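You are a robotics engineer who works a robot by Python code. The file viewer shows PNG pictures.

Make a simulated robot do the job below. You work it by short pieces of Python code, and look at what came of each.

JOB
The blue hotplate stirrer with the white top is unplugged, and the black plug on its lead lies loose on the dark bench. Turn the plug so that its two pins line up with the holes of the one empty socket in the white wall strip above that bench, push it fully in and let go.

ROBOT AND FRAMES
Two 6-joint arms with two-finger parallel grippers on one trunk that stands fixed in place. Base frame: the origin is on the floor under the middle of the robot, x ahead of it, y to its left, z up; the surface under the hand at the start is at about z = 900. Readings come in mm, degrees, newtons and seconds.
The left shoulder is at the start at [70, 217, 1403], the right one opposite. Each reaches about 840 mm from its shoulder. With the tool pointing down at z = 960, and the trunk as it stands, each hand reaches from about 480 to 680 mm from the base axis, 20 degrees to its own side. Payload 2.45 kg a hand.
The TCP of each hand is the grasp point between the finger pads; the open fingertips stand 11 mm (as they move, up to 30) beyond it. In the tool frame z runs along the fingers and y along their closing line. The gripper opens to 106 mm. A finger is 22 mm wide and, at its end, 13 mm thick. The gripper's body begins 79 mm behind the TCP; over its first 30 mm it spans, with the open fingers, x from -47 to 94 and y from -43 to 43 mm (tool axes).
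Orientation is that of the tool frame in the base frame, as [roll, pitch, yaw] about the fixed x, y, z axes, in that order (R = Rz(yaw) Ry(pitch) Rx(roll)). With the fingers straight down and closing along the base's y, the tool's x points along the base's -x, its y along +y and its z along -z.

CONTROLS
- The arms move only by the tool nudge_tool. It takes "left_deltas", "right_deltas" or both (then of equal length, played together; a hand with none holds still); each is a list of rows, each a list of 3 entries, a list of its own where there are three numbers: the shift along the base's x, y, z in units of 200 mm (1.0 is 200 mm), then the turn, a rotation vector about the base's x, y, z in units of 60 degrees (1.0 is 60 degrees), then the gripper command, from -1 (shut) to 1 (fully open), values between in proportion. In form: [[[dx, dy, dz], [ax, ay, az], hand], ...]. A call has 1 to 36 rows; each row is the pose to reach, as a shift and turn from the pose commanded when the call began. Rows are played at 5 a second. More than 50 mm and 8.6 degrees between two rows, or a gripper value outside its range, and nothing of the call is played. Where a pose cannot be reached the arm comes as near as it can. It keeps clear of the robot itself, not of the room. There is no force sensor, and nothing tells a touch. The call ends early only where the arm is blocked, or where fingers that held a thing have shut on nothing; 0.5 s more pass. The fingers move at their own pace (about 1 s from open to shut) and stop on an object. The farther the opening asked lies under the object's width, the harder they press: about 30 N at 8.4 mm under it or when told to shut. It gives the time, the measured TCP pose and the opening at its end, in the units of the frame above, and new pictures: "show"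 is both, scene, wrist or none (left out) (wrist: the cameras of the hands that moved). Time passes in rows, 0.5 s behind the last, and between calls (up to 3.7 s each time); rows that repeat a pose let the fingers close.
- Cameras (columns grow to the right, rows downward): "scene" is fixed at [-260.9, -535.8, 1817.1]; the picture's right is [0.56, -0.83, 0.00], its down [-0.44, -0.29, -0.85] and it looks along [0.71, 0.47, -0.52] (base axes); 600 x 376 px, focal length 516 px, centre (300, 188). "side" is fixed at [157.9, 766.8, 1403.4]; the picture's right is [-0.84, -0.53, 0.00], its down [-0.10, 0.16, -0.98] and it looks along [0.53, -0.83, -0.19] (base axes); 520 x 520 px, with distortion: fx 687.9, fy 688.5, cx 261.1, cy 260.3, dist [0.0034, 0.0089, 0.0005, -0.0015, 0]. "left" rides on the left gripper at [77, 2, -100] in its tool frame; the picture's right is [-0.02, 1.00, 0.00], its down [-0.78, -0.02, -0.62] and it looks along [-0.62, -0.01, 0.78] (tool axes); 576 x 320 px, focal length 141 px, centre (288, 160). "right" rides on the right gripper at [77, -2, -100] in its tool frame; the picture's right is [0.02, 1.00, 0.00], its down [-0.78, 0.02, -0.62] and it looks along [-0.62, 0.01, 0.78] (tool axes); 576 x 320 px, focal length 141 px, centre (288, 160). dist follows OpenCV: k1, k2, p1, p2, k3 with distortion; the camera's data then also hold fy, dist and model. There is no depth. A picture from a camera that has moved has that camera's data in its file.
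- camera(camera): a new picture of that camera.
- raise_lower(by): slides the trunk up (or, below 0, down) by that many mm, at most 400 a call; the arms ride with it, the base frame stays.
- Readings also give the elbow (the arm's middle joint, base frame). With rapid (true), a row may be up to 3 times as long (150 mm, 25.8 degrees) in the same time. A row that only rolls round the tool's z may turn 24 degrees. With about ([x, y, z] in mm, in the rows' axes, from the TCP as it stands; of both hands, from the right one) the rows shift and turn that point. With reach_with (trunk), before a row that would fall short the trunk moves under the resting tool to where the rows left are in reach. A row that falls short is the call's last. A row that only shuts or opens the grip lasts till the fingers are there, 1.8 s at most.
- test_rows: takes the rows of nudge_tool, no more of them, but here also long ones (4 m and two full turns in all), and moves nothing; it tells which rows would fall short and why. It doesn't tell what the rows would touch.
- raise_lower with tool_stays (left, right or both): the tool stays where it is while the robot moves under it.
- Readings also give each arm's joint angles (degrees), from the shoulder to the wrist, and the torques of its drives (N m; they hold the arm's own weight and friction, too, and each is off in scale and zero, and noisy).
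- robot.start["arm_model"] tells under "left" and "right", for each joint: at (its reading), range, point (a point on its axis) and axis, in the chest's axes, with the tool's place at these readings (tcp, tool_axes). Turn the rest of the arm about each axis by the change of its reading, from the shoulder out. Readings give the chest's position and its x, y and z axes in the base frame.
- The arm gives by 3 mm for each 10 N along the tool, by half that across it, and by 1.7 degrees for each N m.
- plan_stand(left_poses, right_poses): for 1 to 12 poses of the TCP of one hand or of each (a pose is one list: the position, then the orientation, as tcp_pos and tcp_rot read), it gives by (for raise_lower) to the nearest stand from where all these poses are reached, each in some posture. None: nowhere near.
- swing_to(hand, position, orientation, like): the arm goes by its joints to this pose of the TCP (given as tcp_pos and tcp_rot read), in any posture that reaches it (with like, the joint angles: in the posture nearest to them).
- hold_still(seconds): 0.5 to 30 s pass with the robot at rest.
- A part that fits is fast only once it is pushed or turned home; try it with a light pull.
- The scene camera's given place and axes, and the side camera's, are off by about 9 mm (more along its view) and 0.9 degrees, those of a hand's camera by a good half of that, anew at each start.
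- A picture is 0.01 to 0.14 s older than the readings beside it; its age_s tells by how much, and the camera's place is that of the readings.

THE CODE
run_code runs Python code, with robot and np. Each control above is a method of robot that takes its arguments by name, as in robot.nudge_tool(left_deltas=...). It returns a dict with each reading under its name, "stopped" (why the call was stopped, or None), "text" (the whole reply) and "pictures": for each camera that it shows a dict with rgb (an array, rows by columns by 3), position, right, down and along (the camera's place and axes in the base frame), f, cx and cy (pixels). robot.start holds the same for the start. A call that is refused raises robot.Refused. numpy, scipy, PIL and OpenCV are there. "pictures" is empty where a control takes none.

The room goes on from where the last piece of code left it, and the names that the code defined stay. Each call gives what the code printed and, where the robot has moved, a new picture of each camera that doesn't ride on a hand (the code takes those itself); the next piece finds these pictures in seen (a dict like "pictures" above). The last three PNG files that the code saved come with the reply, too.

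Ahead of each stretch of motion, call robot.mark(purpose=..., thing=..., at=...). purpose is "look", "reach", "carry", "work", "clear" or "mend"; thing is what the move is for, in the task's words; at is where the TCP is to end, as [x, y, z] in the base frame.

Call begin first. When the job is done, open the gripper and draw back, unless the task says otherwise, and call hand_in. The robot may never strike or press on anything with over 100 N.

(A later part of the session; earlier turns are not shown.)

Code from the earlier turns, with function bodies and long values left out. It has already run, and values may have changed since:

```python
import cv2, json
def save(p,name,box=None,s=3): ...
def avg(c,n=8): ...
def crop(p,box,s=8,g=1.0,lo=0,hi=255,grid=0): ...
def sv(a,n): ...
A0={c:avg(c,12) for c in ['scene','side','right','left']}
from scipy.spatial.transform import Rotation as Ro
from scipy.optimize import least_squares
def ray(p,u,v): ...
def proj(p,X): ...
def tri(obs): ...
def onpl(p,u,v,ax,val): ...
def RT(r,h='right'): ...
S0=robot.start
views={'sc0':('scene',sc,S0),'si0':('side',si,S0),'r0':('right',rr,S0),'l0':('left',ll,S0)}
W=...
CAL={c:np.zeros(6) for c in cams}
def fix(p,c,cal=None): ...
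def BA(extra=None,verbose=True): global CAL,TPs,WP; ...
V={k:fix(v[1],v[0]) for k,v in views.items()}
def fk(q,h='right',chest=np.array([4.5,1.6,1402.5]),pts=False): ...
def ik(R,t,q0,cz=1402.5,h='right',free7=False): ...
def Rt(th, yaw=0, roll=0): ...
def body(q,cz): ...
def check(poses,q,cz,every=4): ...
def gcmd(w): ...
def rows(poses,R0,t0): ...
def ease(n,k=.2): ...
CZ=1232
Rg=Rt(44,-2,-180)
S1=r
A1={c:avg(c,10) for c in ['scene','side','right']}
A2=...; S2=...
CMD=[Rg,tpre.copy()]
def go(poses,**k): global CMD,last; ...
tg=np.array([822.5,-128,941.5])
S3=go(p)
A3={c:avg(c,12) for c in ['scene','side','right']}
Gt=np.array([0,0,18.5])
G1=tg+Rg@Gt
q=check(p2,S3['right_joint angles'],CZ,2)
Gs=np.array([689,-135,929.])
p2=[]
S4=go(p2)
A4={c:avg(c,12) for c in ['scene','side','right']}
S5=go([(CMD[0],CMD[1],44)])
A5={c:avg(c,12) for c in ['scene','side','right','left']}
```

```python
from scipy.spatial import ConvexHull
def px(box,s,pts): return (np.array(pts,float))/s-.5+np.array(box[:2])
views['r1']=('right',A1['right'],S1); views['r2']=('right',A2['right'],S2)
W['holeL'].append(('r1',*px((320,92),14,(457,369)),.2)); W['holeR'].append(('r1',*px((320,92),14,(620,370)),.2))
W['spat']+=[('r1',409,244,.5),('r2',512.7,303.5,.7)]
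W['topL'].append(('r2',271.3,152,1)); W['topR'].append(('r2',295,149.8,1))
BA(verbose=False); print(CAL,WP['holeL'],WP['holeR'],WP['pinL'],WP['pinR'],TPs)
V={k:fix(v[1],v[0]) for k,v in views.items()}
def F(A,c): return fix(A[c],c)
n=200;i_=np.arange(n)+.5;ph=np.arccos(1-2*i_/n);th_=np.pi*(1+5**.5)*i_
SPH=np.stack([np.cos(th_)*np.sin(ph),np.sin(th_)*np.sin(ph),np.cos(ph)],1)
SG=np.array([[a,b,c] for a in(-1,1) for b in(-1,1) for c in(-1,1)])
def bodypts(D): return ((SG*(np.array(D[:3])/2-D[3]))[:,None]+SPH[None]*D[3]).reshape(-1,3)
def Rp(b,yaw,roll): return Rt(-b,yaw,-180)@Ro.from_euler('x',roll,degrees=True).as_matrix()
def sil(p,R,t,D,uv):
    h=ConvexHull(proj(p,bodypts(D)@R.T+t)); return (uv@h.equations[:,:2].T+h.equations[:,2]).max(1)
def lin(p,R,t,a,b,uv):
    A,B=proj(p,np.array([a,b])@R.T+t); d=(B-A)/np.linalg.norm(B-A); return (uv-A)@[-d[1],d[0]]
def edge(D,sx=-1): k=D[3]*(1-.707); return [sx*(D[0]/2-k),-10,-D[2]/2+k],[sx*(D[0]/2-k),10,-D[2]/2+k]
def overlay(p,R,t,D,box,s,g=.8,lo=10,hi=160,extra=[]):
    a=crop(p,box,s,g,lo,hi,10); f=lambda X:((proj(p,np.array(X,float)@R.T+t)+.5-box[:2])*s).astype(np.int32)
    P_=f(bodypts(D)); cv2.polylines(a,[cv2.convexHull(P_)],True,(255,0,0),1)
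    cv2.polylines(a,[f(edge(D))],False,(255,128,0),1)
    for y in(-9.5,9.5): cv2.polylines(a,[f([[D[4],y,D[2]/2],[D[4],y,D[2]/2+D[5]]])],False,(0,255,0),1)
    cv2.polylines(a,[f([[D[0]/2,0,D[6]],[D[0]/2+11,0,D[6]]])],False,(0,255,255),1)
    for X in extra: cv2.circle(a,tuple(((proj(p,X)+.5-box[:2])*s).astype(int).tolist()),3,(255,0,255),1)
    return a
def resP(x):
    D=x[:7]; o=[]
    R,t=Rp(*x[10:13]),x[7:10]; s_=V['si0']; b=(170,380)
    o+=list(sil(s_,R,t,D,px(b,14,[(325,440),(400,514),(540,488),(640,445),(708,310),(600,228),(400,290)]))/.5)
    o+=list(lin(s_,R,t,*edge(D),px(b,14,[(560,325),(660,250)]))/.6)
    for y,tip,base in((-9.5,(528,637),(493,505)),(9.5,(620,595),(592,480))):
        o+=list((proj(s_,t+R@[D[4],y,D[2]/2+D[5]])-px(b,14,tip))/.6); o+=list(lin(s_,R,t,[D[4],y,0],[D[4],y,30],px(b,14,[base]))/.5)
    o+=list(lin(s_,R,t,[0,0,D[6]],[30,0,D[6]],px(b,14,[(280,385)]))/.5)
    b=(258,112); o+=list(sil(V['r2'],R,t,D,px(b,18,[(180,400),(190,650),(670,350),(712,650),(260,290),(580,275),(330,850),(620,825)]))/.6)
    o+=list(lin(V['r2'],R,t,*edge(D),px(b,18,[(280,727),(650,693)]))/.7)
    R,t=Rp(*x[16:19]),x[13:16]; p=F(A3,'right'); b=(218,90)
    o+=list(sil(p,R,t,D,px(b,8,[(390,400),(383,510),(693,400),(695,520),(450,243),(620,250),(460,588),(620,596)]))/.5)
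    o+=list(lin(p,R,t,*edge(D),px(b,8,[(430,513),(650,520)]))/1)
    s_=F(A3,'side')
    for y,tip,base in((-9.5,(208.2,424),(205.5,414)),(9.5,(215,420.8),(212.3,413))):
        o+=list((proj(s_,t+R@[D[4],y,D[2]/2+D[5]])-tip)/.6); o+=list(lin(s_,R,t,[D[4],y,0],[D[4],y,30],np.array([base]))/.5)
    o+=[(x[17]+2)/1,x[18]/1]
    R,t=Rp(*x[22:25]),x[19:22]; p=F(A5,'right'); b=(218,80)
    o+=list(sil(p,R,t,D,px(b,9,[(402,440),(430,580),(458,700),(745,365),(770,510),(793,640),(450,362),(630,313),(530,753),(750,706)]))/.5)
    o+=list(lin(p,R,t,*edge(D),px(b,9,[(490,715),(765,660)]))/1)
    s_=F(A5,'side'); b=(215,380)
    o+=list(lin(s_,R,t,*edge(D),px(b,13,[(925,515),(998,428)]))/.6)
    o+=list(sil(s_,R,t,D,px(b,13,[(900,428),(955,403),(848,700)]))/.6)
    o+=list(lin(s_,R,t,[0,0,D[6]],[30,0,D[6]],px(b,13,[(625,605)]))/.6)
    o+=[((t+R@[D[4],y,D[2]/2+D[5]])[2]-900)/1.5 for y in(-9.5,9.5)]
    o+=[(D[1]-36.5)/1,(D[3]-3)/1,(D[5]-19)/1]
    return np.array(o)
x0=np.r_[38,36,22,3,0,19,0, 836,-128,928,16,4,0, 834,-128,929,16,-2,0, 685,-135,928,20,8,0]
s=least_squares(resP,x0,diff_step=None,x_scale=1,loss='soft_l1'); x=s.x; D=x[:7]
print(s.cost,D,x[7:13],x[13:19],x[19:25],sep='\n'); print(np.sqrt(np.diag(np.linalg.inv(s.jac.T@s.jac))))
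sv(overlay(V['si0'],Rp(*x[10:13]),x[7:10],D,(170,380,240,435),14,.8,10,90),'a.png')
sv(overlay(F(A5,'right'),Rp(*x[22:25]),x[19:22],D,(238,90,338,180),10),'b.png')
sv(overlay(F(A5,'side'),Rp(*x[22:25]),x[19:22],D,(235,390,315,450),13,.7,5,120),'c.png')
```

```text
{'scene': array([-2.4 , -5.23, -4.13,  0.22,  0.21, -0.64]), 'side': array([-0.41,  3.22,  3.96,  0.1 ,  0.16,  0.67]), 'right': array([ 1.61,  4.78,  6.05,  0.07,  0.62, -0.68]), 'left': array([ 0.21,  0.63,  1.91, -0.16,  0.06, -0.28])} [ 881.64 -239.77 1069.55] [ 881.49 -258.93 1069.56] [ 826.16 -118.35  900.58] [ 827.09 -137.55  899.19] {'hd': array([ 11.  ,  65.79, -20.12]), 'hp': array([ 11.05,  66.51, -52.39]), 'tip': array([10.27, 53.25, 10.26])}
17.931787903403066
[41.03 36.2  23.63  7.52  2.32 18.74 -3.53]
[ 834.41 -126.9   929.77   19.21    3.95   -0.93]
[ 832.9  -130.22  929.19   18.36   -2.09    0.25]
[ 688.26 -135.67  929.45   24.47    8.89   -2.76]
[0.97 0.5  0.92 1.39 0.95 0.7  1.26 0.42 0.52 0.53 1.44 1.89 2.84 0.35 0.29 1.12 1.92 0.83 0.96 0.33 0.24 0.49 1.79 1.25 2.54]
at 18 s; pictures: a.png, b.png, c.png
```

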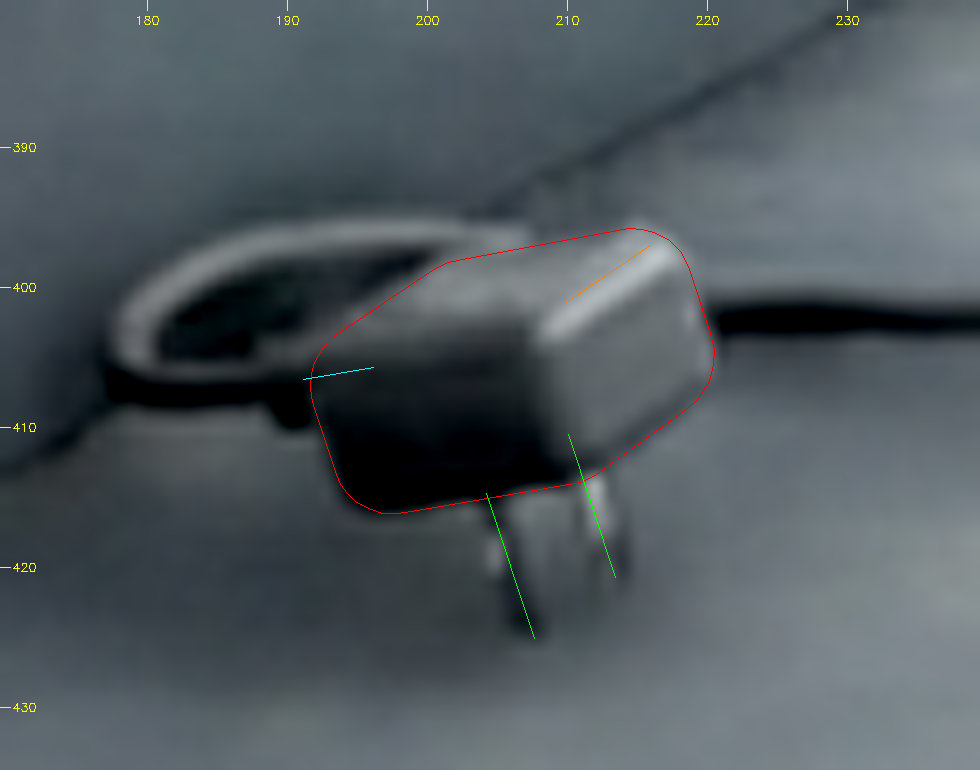

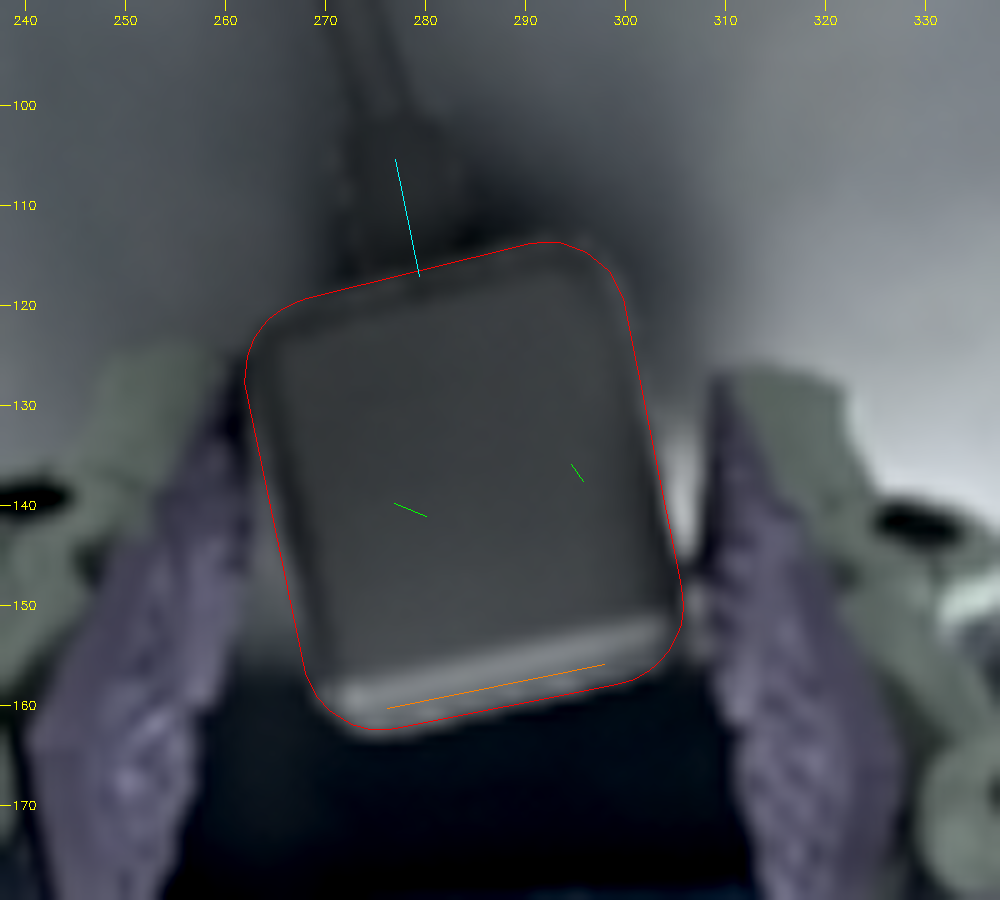

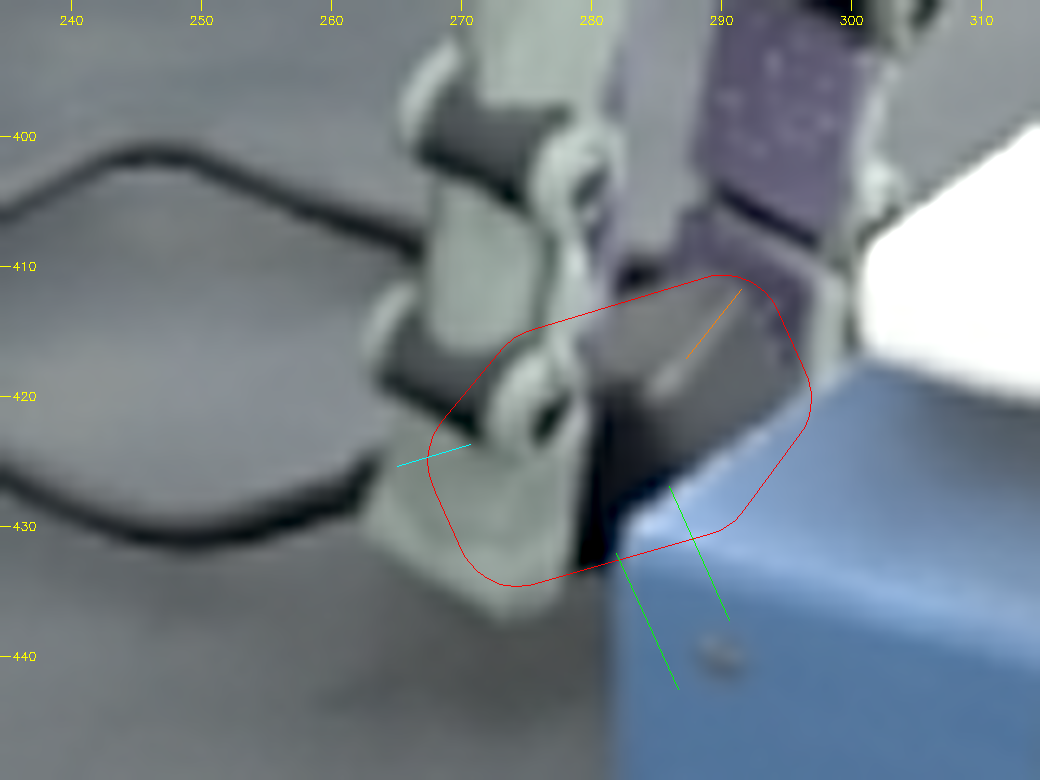

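```python
def toolcam(p):
    # hand camera in tool frame from its nominal mount
    M=np.stack([p['right'],p['down'],p['along']],1); return M
Mn=np.mean([RT(S)[0].T@toolcam(A['right']) for A,S in((A0,S0),(A1,S1),(A2,S2),(A3,S3),(A4,S4),(A5,S5))],0); u_,_,v_=np.linalg.svd(Mn); Mn=u_@v_
on=np.array([RT(S)[0].T@(A['right']['position']-RT(S)[1]) for A,S in((A0,S0),(A1,S1),(A2,S2),(A3,S3),(A4,S4),(A5,S5))]); print(on,on.mean(0))
ON=np.array([77.2,-2,-100.])
def tcp(A):
    R=toolcam(A['right'])@Mn.T; return R,A['right']['position']-R@ON
for A in (A0,A1,A2,A3,A4,A5): R,t=tcp(A); print(t,Ro.from_matrix(R).as_euler('xyz',degrees=True))
TC=fix(dict(position=ON,right=Mn[:,0],down=Mn[:,1],along=Mn[:,2],f=141.1,cx=288,cy=160),'right')
for uv in px((218,90),8,[(231,399),(845,419),(125,612),(940,635)]): print(onpl(TC,*uv,0,11))
R2=Rt(2,-2.5,-180); t2=np.array([689.5,-135.3,953.5])
Ra,ta=CMD
p3=[]
for s in ease(4,.3):
    R=Rt(12-10*s,-6+3.5*s,-180); g=(ta+Ra@[0,0,20])*(1-s)+(t2+R2@[0,0,20])*s; p3.append((R,g-R@[0,0,20],44))
check(p3,S5['right_joint angles'],CZ,1)
print(robot.test_rows(right_deltas=rows(p3,*CMD))['text'])
```

```text
[[  75.8    -2.1   -99.6 ]
 [  77.08   -3.43 -100.93]
 [  79.27   -1.6  -100.08]
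 [  77.57    0.27 -102.13]
 [  78.14   -2.27 -101.29]
 [  76.7    -1.4  -101.46]] [  77.43   -1.76 -100.92]
[ 642.92 -216.29 1151.24] [-179.93   -0.04 -179.98]
[ 811.21 -128.81 1169.06] [179.96 -43.7   -1.92]
[ 811.13 -129.19  999.08] [179.91 -43.76  -1.89]
[ 820.21 -129.28  944.73] [179.8  -43.94  -1.81]
[ 682.65 -134.51  950.83] [-179.84  -12.54   -5.76]
[ 683.1  -135.51  949.31] [-179.95  -11.82   -5.72]
[ 11.   -30.88   0.78]
[11.   31.15  0.63]
[ 11.   -31.72 -31.85]
[ 11.    32.13 -32.  ]
0 [ 685.8  -134.73  948.08] [  56.02   -9.38    0.     51.33   -7.64  -97.49 -168.85] 0.0
1 [ 687.32 -135.    950.37] [  60.87   -8.64    0.     43.31   -5.66  -97.72 -169.53] 0.0
2 [ 688.86 -135.22  952.6 ] [  67.23   -7.99    0.     32.17   -3.75  -96.35 -170.22] 0.0
3 [ 689.5 -135.3  953.5] [  71.14   -7.73    0.     25.06   -2.86  -94.56 -170.49] 0.0
{'elbow': (50, 'knobs', 0), 'fore': (34, 'plate', 0), 'wrist': (81, 'plate', 0), 'body': (21, 'plate', 0), 'cam': (85, 'strip', 3), 'tip': (18, 'bench', 0)}
rows 4 max step 2.8 3.7
every row is in reach
at 18 s; pictures: scene, side
```

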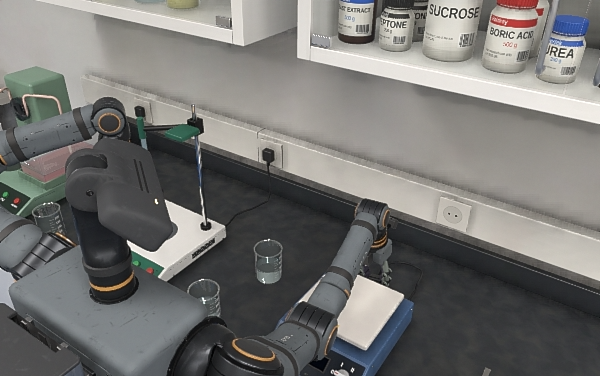

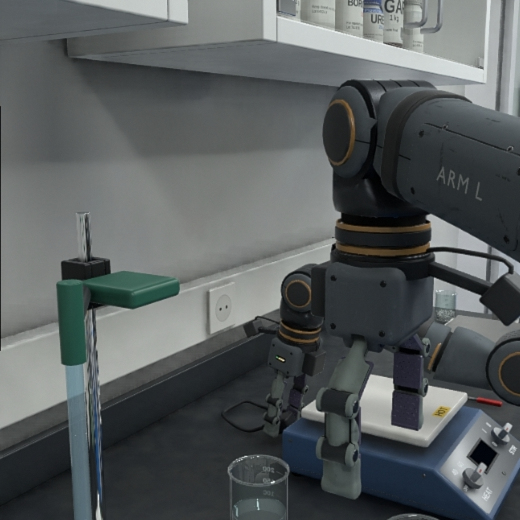

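```python
R2=Rt(2.5,-2.5,-180); t2=np.array([691,-135,953.5])
p3=[]
for s in ease(4,.3):
    R=Rt(12-9.5*s,-6+3.5*s,-180); g=(ta+Ra@[0,0,20])*(1-s)+(t2+R2@[0,0,20])*s; p3.append((R,g-R@[0,0,20],44))
robot.mark(purpose='reach',thing='black plug',at=t2.tolist())
S6=go(p3)
A6={c:avg(c,12) for c in ['side','right']}
print(tcp(A6)[1])
sv(overlay(F(A6,'right'),Rp(*x[22:25]),x[19:22],D,(238,90,338,180),10),'b.png')
sv(overlay(F(A6,'side'),Rp(*x[22:25]),x[19:22],D,(235,390,315,450),13,.7,5,120),'c.png')
```

```text
rows 4 max step 3.1 3.6
stopped None cmd [ 691.  -135.   953.5] | ('tcp_pos', [690.5, -133.9, 953.7]) ('tcp_rot', [180.0, -2.6, -2.5]) ('width', 44.5) ('joint angles', [69.3, -7.8, 0.0, 28.7, -3.1, -95.4, -170.7]) ('joint torques', [17.29, 1.53, -1.08, 9.28, 0.19, 0.21, -0.08]) [3.0, 1.0, 1230.7]
[ 690.54 -135.86  954.12]
at 19 s; pictures: scene, side, b.png, c.png
```

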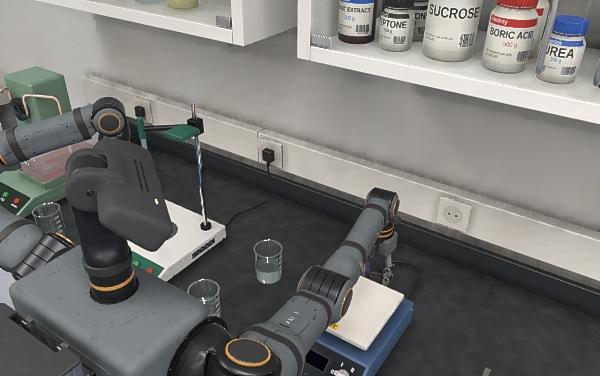

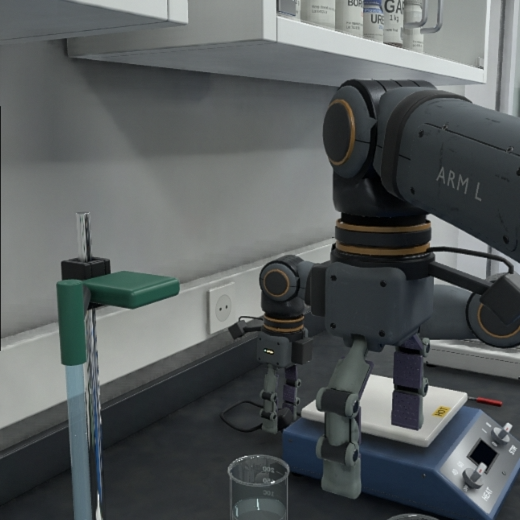

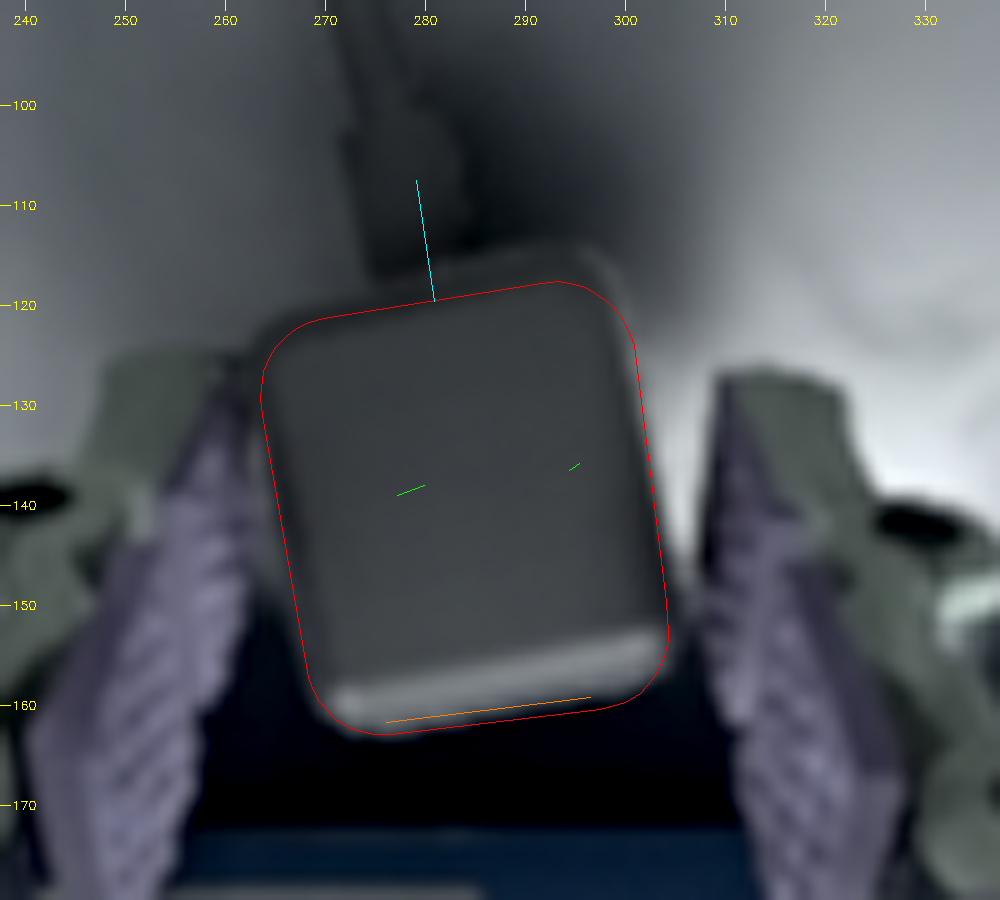

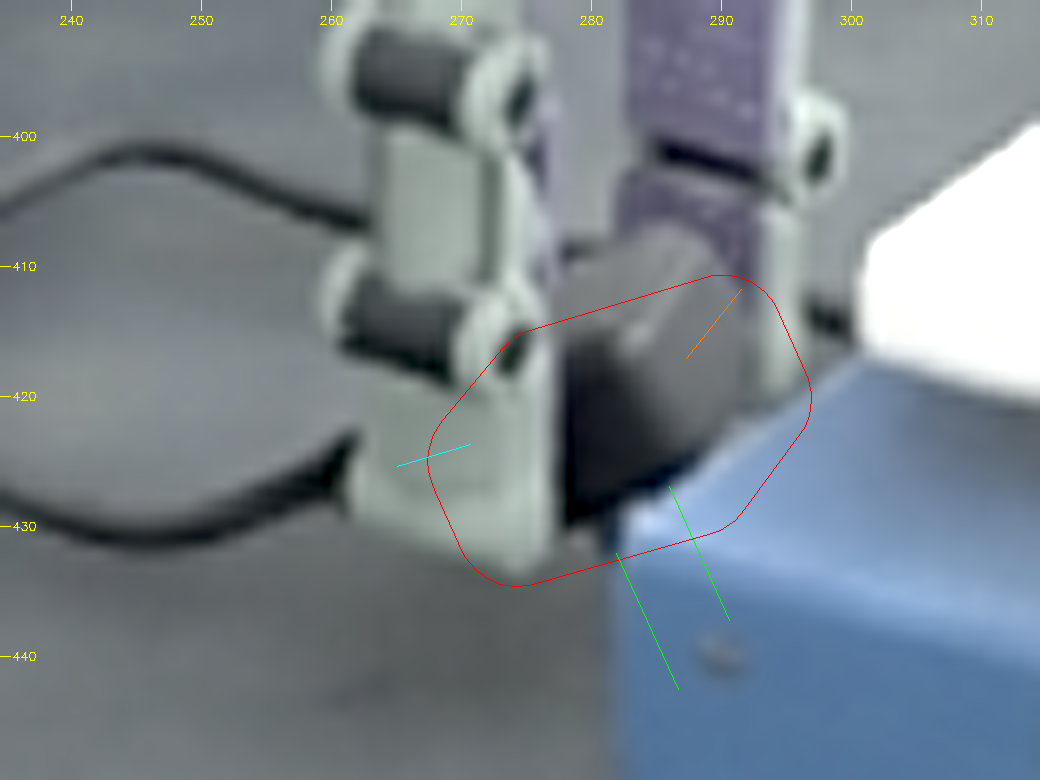

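```python
def fitpose(obs,x0,prior=None):
    def f(z):
        R,t=Rp(*z[3:]),z[:3]; o=[]
        for kind,p,uv,sg in obs:
            if kind=='sil': o+=list(sil(p,R,t,D,uv)/sg)
            if kind=='edge': o+=list(lin(p,R,t,*edge(D),uv)/sg)
            if kind=='lead': o+=list(lin(p,R,t,[0,0,D[6]],[30,0,D[6]],uv)/sg)
        if prior: o+=prior(R,t)
        return np.array(o)
    s=least_squares(f,x0); print(s.cost,s.x,np.sqrt(np.diag(np.linalg.inv(s.jac.T@s.jac)))); return s.x
p=F(A6,'right'); s_=F(A6,'side'); b=(238,90); c=(235,390)
z6=fitpose([('sil',p,px(b,10,[(252,420),(282,570),(308,690),(635,330),(657,480),(672,630),(300,295),(540,248),(380,738),(620,700)]),.5),
 ('sil',s_,px(c,13,[(575,268),(635,232),(575,522),(680,480),(735,285)]),.6),('edge',s_,px(c,13,[(635,335),(700,250)]),.8),('lead',s_,px(c,13,[(340,462)]),.6)],x[19:25])
R,t=tcp(A6); print(R.T@(z6[:3]-t))
sv(overlay(p,Rp(*z6[3:]),z6[:3],D,(238,90,338,180),10),'b.png')
sv(overlay(s_,Rp(*z6[3:]),z6[:3],D,(235,390,315,450),13,.7,5,120),'c.png')
```

```text
5.546456638078522 [ 692.45 -135.39  934.32   28.99   10.82   -2.82] [0.26 0.19 0.35 1.23 1.04 2.06]
[ 1.02 -0.55 19.86]
at 19 s; pictures: b.png, c.png
```

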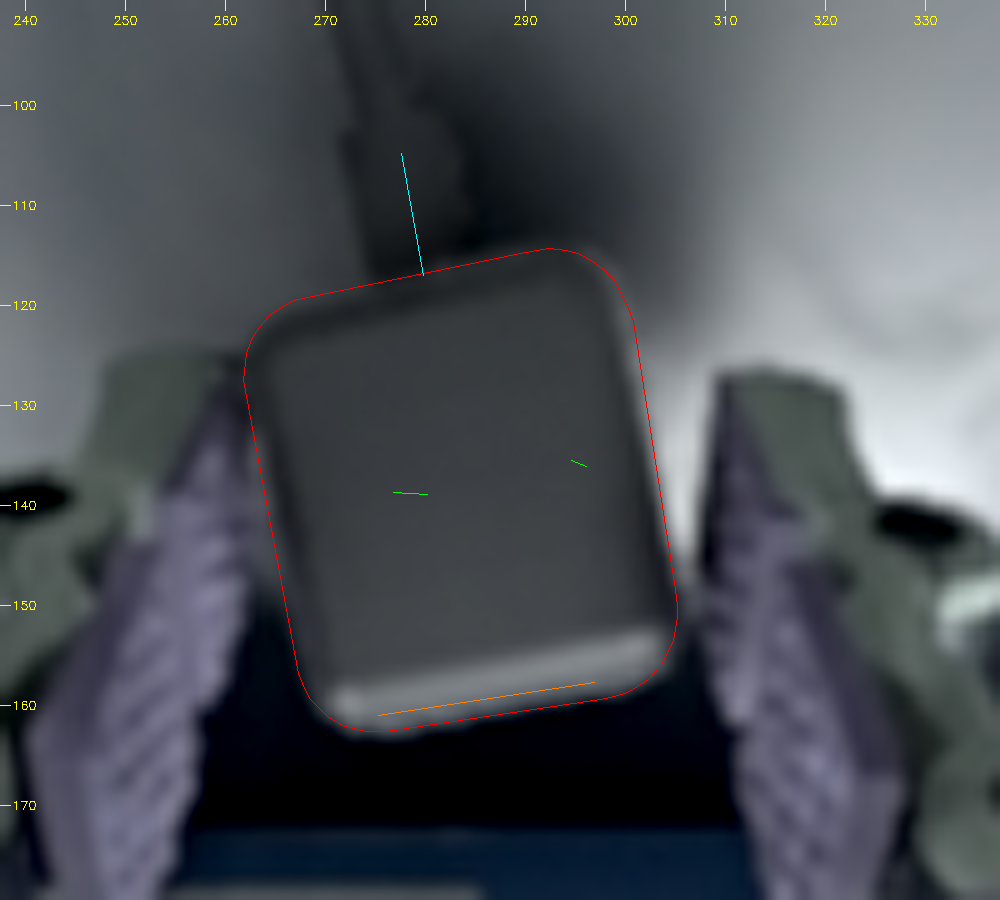

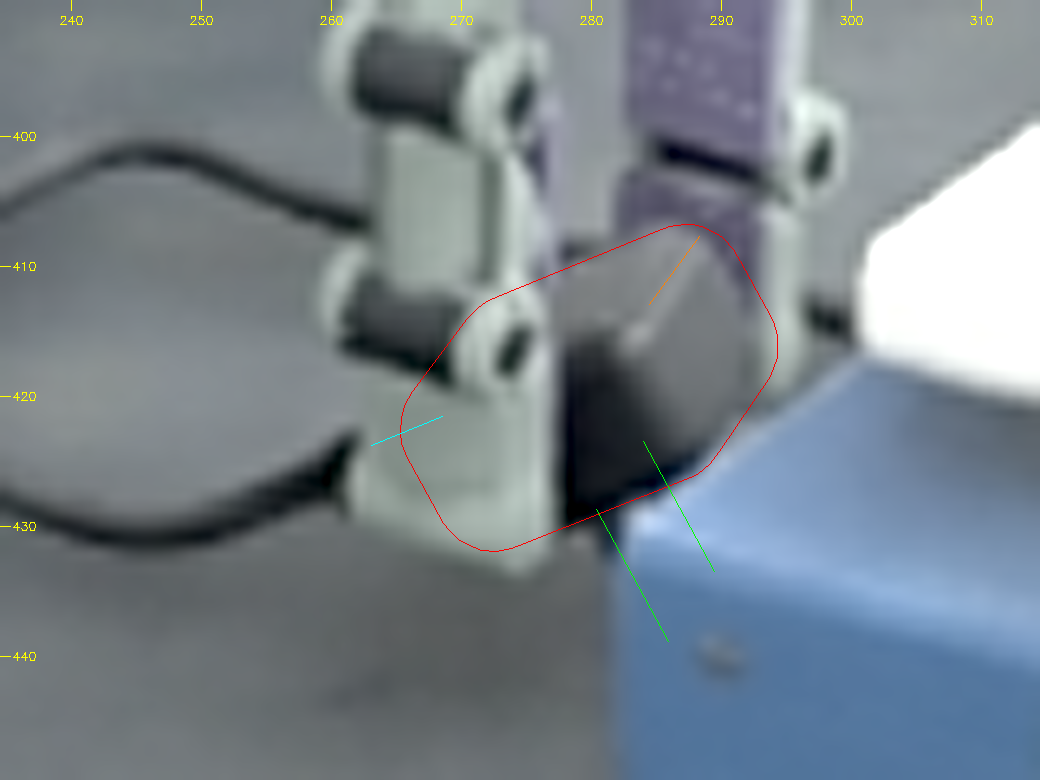

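```python
t2=np.array([690.5,-135,955.]); robot.mark(purpose='reach',thing='black plug',at=t2.tolist())
S7=go([(R2,t2,51),(R2,t2,51)])
A7={c:avg(c,12) for c in ['side','right']}
print(tcp(A7)[1])
sv(overlay(F(A7,'right'),Rp(*x[22:25]),x[19:22],D,(238,90,338,180),10),'b.png')
sv(overlay(F(A7,'side'),Rp(*x[22:25]),x[19:22],D,(235,390,315,450),13,.7,5,120),'c.png')
```

```text
rows 2 max step 1.6 0
stopped None cmd [ 690.5 -135.   955. ] | ('tcp_pos', [687.8, -133.9, 954.1]) ('tcp_rot', [180.0, -2.5, -2.4]) ('width', 51.3) ('joint angles', [68.4, -7.9, 0.0, 30.7, -3.3, -96.6, -170.8]) ('joint torques', [16.48, 0.18, -1.21, 9.05, 0.04, 0.24, -0.15]) [2.8, 0.9, 1230.7]
[ 688.04 -136.42  955.78]
at 20 s; pictures: scene, side, b.png, c.png
```

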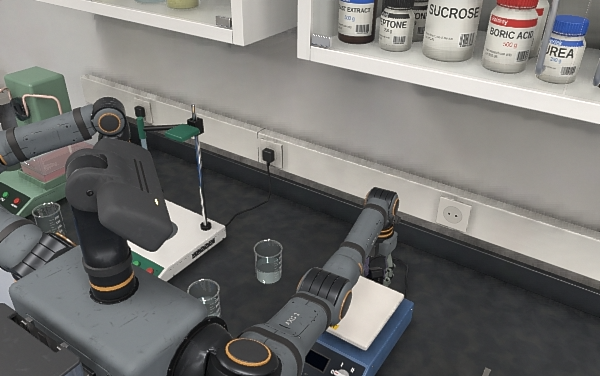

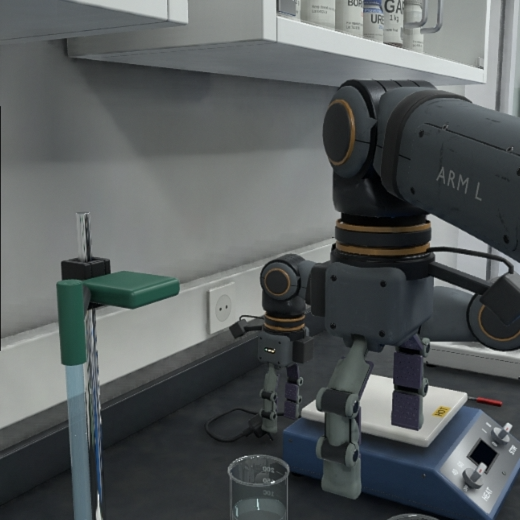

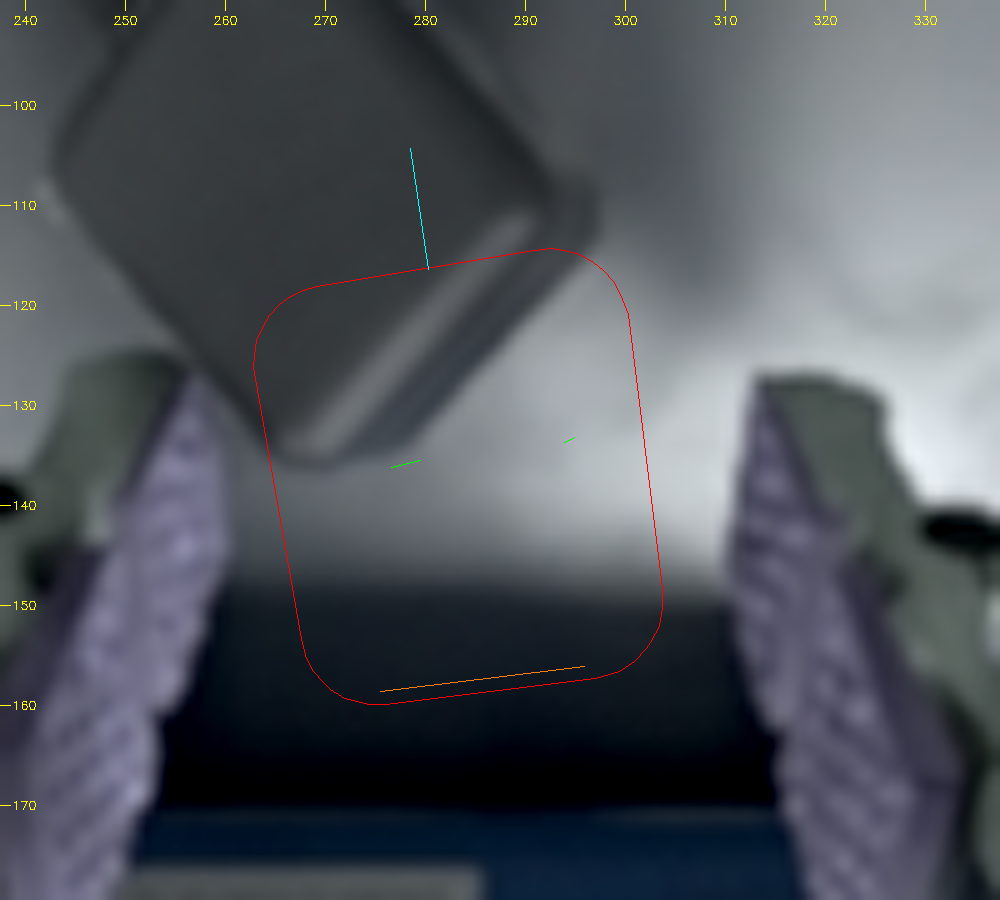

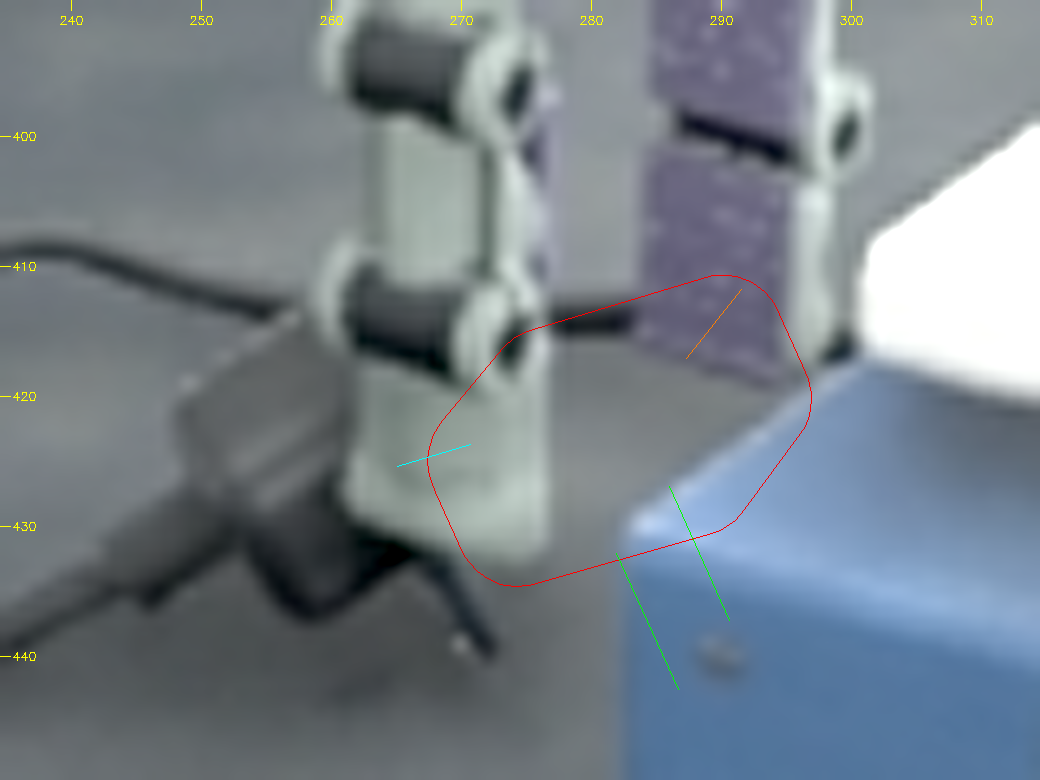

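```python
A7={c:avg(c,16) for c in ['side','right','scene']}
sv(crop(A7['right'],(180,20,420,180),6,.8,10,160,10),'a.png')
sv(crop(A7['right'],(225,60,315,145),11,.8,10,130,10),'b.png')
sv(crop(A7['side'],(195,395,295,455),13,.7,5,120,10),'c.png')
```

```text
at 20 s; pictures: a.png, b.png, c.png
```

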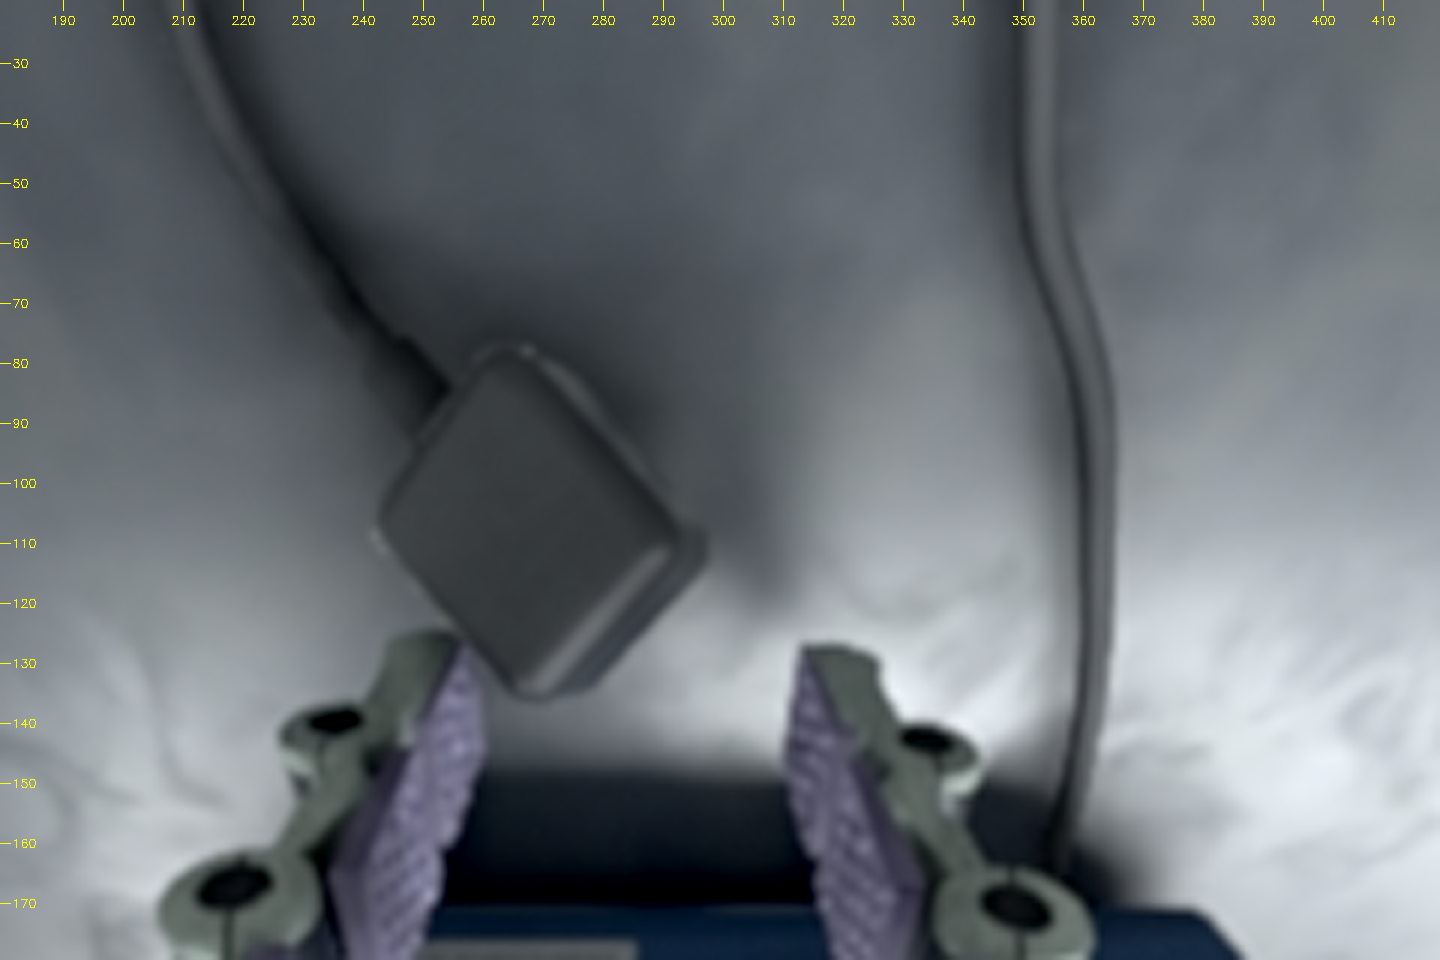

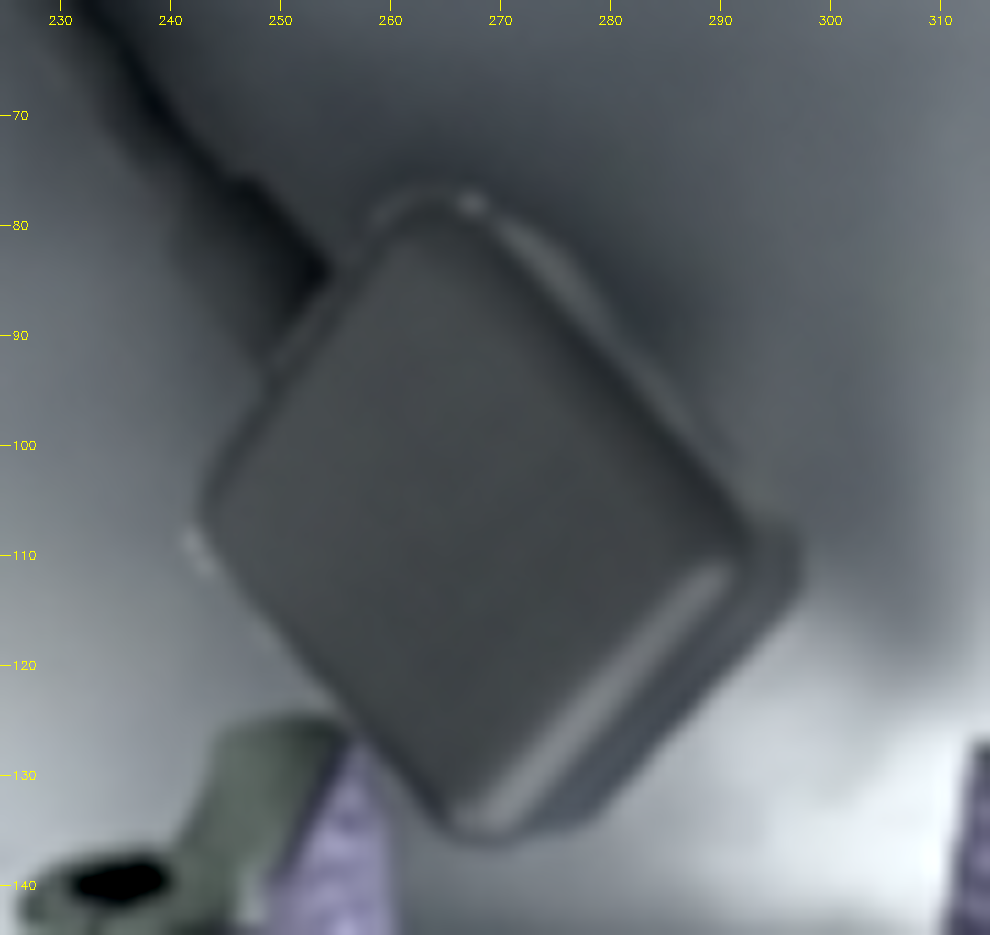

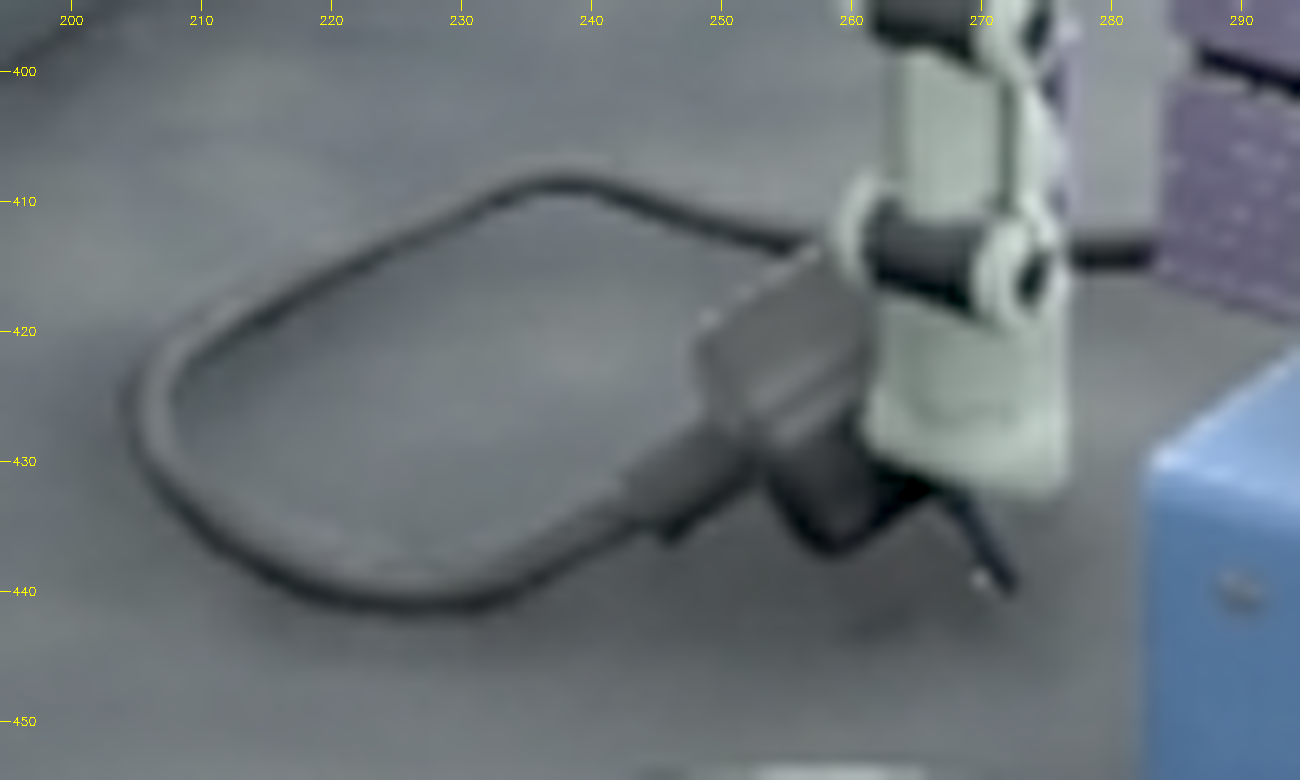

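```python
p=F(A7,'right'); s_=F(A7,'side'); b=(225,60); c=(195,395)
def resQ(xx):
    D=xx[:7]; R,t=Rp(*xx[28:31]),xx[25:28]; o=list(resP(xx[:25]))
    o+=list(sil(p,R,t,D,px(b,11,[(245,610),(330,710),(415,805),(490,848),(640,780),(750,655),(800,570),(570,245),(680,395),(430,183),(230,440),(340,265)]))/.5)
    o+=list(sil(s_,R,t,D,px(c,13,[(760,283),(692,365),(870,535),(835,556),(785,520)]))/.6)
    o+=list(lin(s_,R,t,[0,0,D[6]],[30,0,D[6]],px(c,13,[(645,508),(725,458)]))/.5)
    o+=list((proj(s_,t+R@[D[4],-9.5,D[2]/2+D[5]])-px(c,13,(1010,595)))/.6); o+=list(lin(s_,R,t,[D[4],-9.5,0],[D[4],-9.5,30],px(c,13,[(948,505)]))/.5)
    return np.array(o)
s=least_squares(resQ,np.r_[x,718,-120,928,25,42,0],loss='soft_l1'); xx=s.x; D=xx[:7]; z7=xx[25:]
print(s.cost,D,z7,np.sqrt(np.diag(np.linalg.inv(s.jac.T@s.jac)))[25:])
R7=Rp(*z7[3:]); print('tips',[z7[:3]+R7@[D[4],y,D[2]/2+D[5]] for y in(-9.5,9.5)])
R,t=tcp(A7)
for z in (5,15,25,29): print('left pad edge in plug frame',R7.T@(t+R@[11,-25.6,z]-z7[:3]))
sv(overlay(p,R7,z7[:3],D,(225,60,315,145),11,.8,10,130),'b.png')
sv(overlay(s_,R7,z7[:3],D,(195,395,295,455),13,.7,5,120),'c.png')
for roll in (-180,0):
  for al in (25,30,35,40,45):
    for side in (0,-5,-10):
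        R=R7@Ro.from_euler('y',al,degrees=True).as_matrix()@Ro.from_euler('x',side,degrees=True).as_matrix()@Ro.from_euler('z',roll+180,degrees=True).as_matrix()
        q,e,Pn=ik(R,z7[:3]-28*R[:,2],[68,-8,0,30,0,-90,roll-30],CZ,free7=True); print(roll,al,side,R[:,2],q,round(e,1))
```

```text
25.298778736673036 [40.75 36.09 23.14  6.76  2.9  19.   -2.8 ] [ 716.44 -123.15  927.67   28.98   45.89   -4.69] [0.3  0.24 0.58 1.81 1.7  4.02]
tips [array([ 702.67, -127.35,  898.93]), array([ 716.79, -139.99,  900.29])]
left pad edge in plug frame [-13.81 -18.18 -20.87]
left pad edge in plug frame [ -8.72 -18.57 -12.28]
left pad edge in plug frame [ -3.63 -18.96  -3.68]
left pad edge in plug frame [ -1.59 -19.11  -0.24]
-180 25 0 [ 0.01 -0.1  -0.99] [  78.78  -10.35    0.     10.91   -7.71  -87.72 -217.89] 27.0
-180 25 -5 [ 0.07 -0.16 -0.98] [  78.41  -11.84    0.     10.91  -12.07  -85.73 -216.35] 16.9
-180 25 -10 [ 0.13 -0.21 -0.97] [  77.88  -13.36    0.     10.9   -16.68  -83.76 -214.51] 7.3
-180 30 0 [ 0.06 -0.04 -1.  ] [  78.76   -9.18    0.     10.91   -4.38  -85.18 -219.11] 13.5
-180 30 -5 [ 0.13 -0.09 -0.99] [  78.43  -10.7     0.     10.91   -8.8   -83.09 -217.26] 3.0
-180 30 -10 [ 0.19 -0.15 -0.97] [  67.91  -12.65    0.     29.6   -15.42  -88.82 -217.68] 0.0
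-180 35 0 [ 0.12  0.03 -0.99] [  78.63   -7.94    0.     10.91   -0.84  -82.61 -220.63] 0.3
-180 35 -5 [ 0.19 -0.03 -0.98] [  65.97   -9.9     0.     34.15   -7.26  -90.19 -220.1 ] 0.0
-180 35 -10 [ 0.25 -0.09 -0.96] [  60.37  -11.92    0.     43.42  -13.18  -90.85 -219.91] 0.0
-180 40 0 [ 0.18  0.09 -0.98] [  64.98   -6.96    0.     36.2     1.35  -90.67 -222.37] 0.0
-180 40 -5 [ 0.24  0.04 -0.97] [  59.49   -8.89    0.     45.73   -4.19  -91.44 -221.58] 0.0
-180 40 -10 [ 0.31 -0.02 -0.95] [  55.12  -10.97    0.     52.62  -10.    -90.8  -221.19] 0.0
-180 45 0 [ 0.23  0.16 -0.96] [  59.06   -5.73    0.     46.42    5.06  -91.42 -223.42] 0.0
-180 45 -5 [ 0.3   0.1  -0.95] [  54.61   -7.68    0.     53.93   -0.42  -91.06 -222.52] 0.0
-180 45 -10 [ 0.36  0.04 -0.93] [  50.77   -9.83    0.     59.78   -6.23  -89.79 -221.99] 0.0
0 25 0 [ 0.01 -0.1  -0.99] [ 78.78 -10.35   0.    10.91  -7.71 -87.73 -37.9 ] 27.0
0 25 -5 [ 0.07 -0.16 -0.98] [ 78.41 -11.83   0.    10.91 -12.07 -85.74 -36.36] 16.8
0 25 -10 [ 0.13 -0.21 -0.97] [ 77.88 -13.35   0.    10.9  -16.68 -83.77 -34.52] 7.2
0 30 0 [ 0.06 -0.04 -1.  ] [ 78.76  -9.18   0.    10.91  -4.38 -85.19 -39.11] 13.4
0 30 -5 [ 0.13 -0.09 -0.99] [ 78.43 -10.69   0.    10.91  -8.8  -83.1  -37.26] 3.0
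0 30 -10 [ 0.19 -0.15 -0.97] [ 67.86 -12.65   0.    29.71 -15.43 -88.87 -37.71] 0.0
0 35 0 [ 0.12  0.03 -0.99] [ 78.62  -7.93   0.    10.91  -0.84 -82.62 -40.64] 0.2
0 35 -5 [ 0.19 -0.03 -0.98] [ 65.92  -9.89   0.    34.23  -7.26 -90.22 -40.12] 0.0
0 35 -10 [ 0.25 -0.09 -0.96] [ 60.34 -11.92   0.    43.48 -13.18 -90.87 -39.92] 0.0
0 40 0 [ 0.18  0.09 -0.98] [ 64.94  -6.96   0.    36.27   1.35 -90.7  -42.38] 0.0
0 40 -5 [ 0.24  0.04 -0.97] [ 59.46  -8.88   0.    45.78  -4.19 -91.46 -41.59] 0.0
0 40 -10 [ 0.31 -0.02 -0.95] [ 55.1  -10.97   0.    52.66 -10.   -90.82 -41.2 ] 0.0
0 45 0 [ 0.23  0.16 -0.96] [ 59.03  -5.72   0.    46.47   5.06 -91.43 -43.43] 0.0
0 45 -5 [ 0.3   0.1  -0.95] [ 54.59  -7.68   0.    53.96  -0.41 -91.07 -42.53] 0.0
0 45 -10 [ 0.36  0.04 -0.93] [ 50.75  -9.83   0.    59.82  -6.23 -89.8  -41.99] 0.0
at 20 s; pictures: b.png, c.png
```

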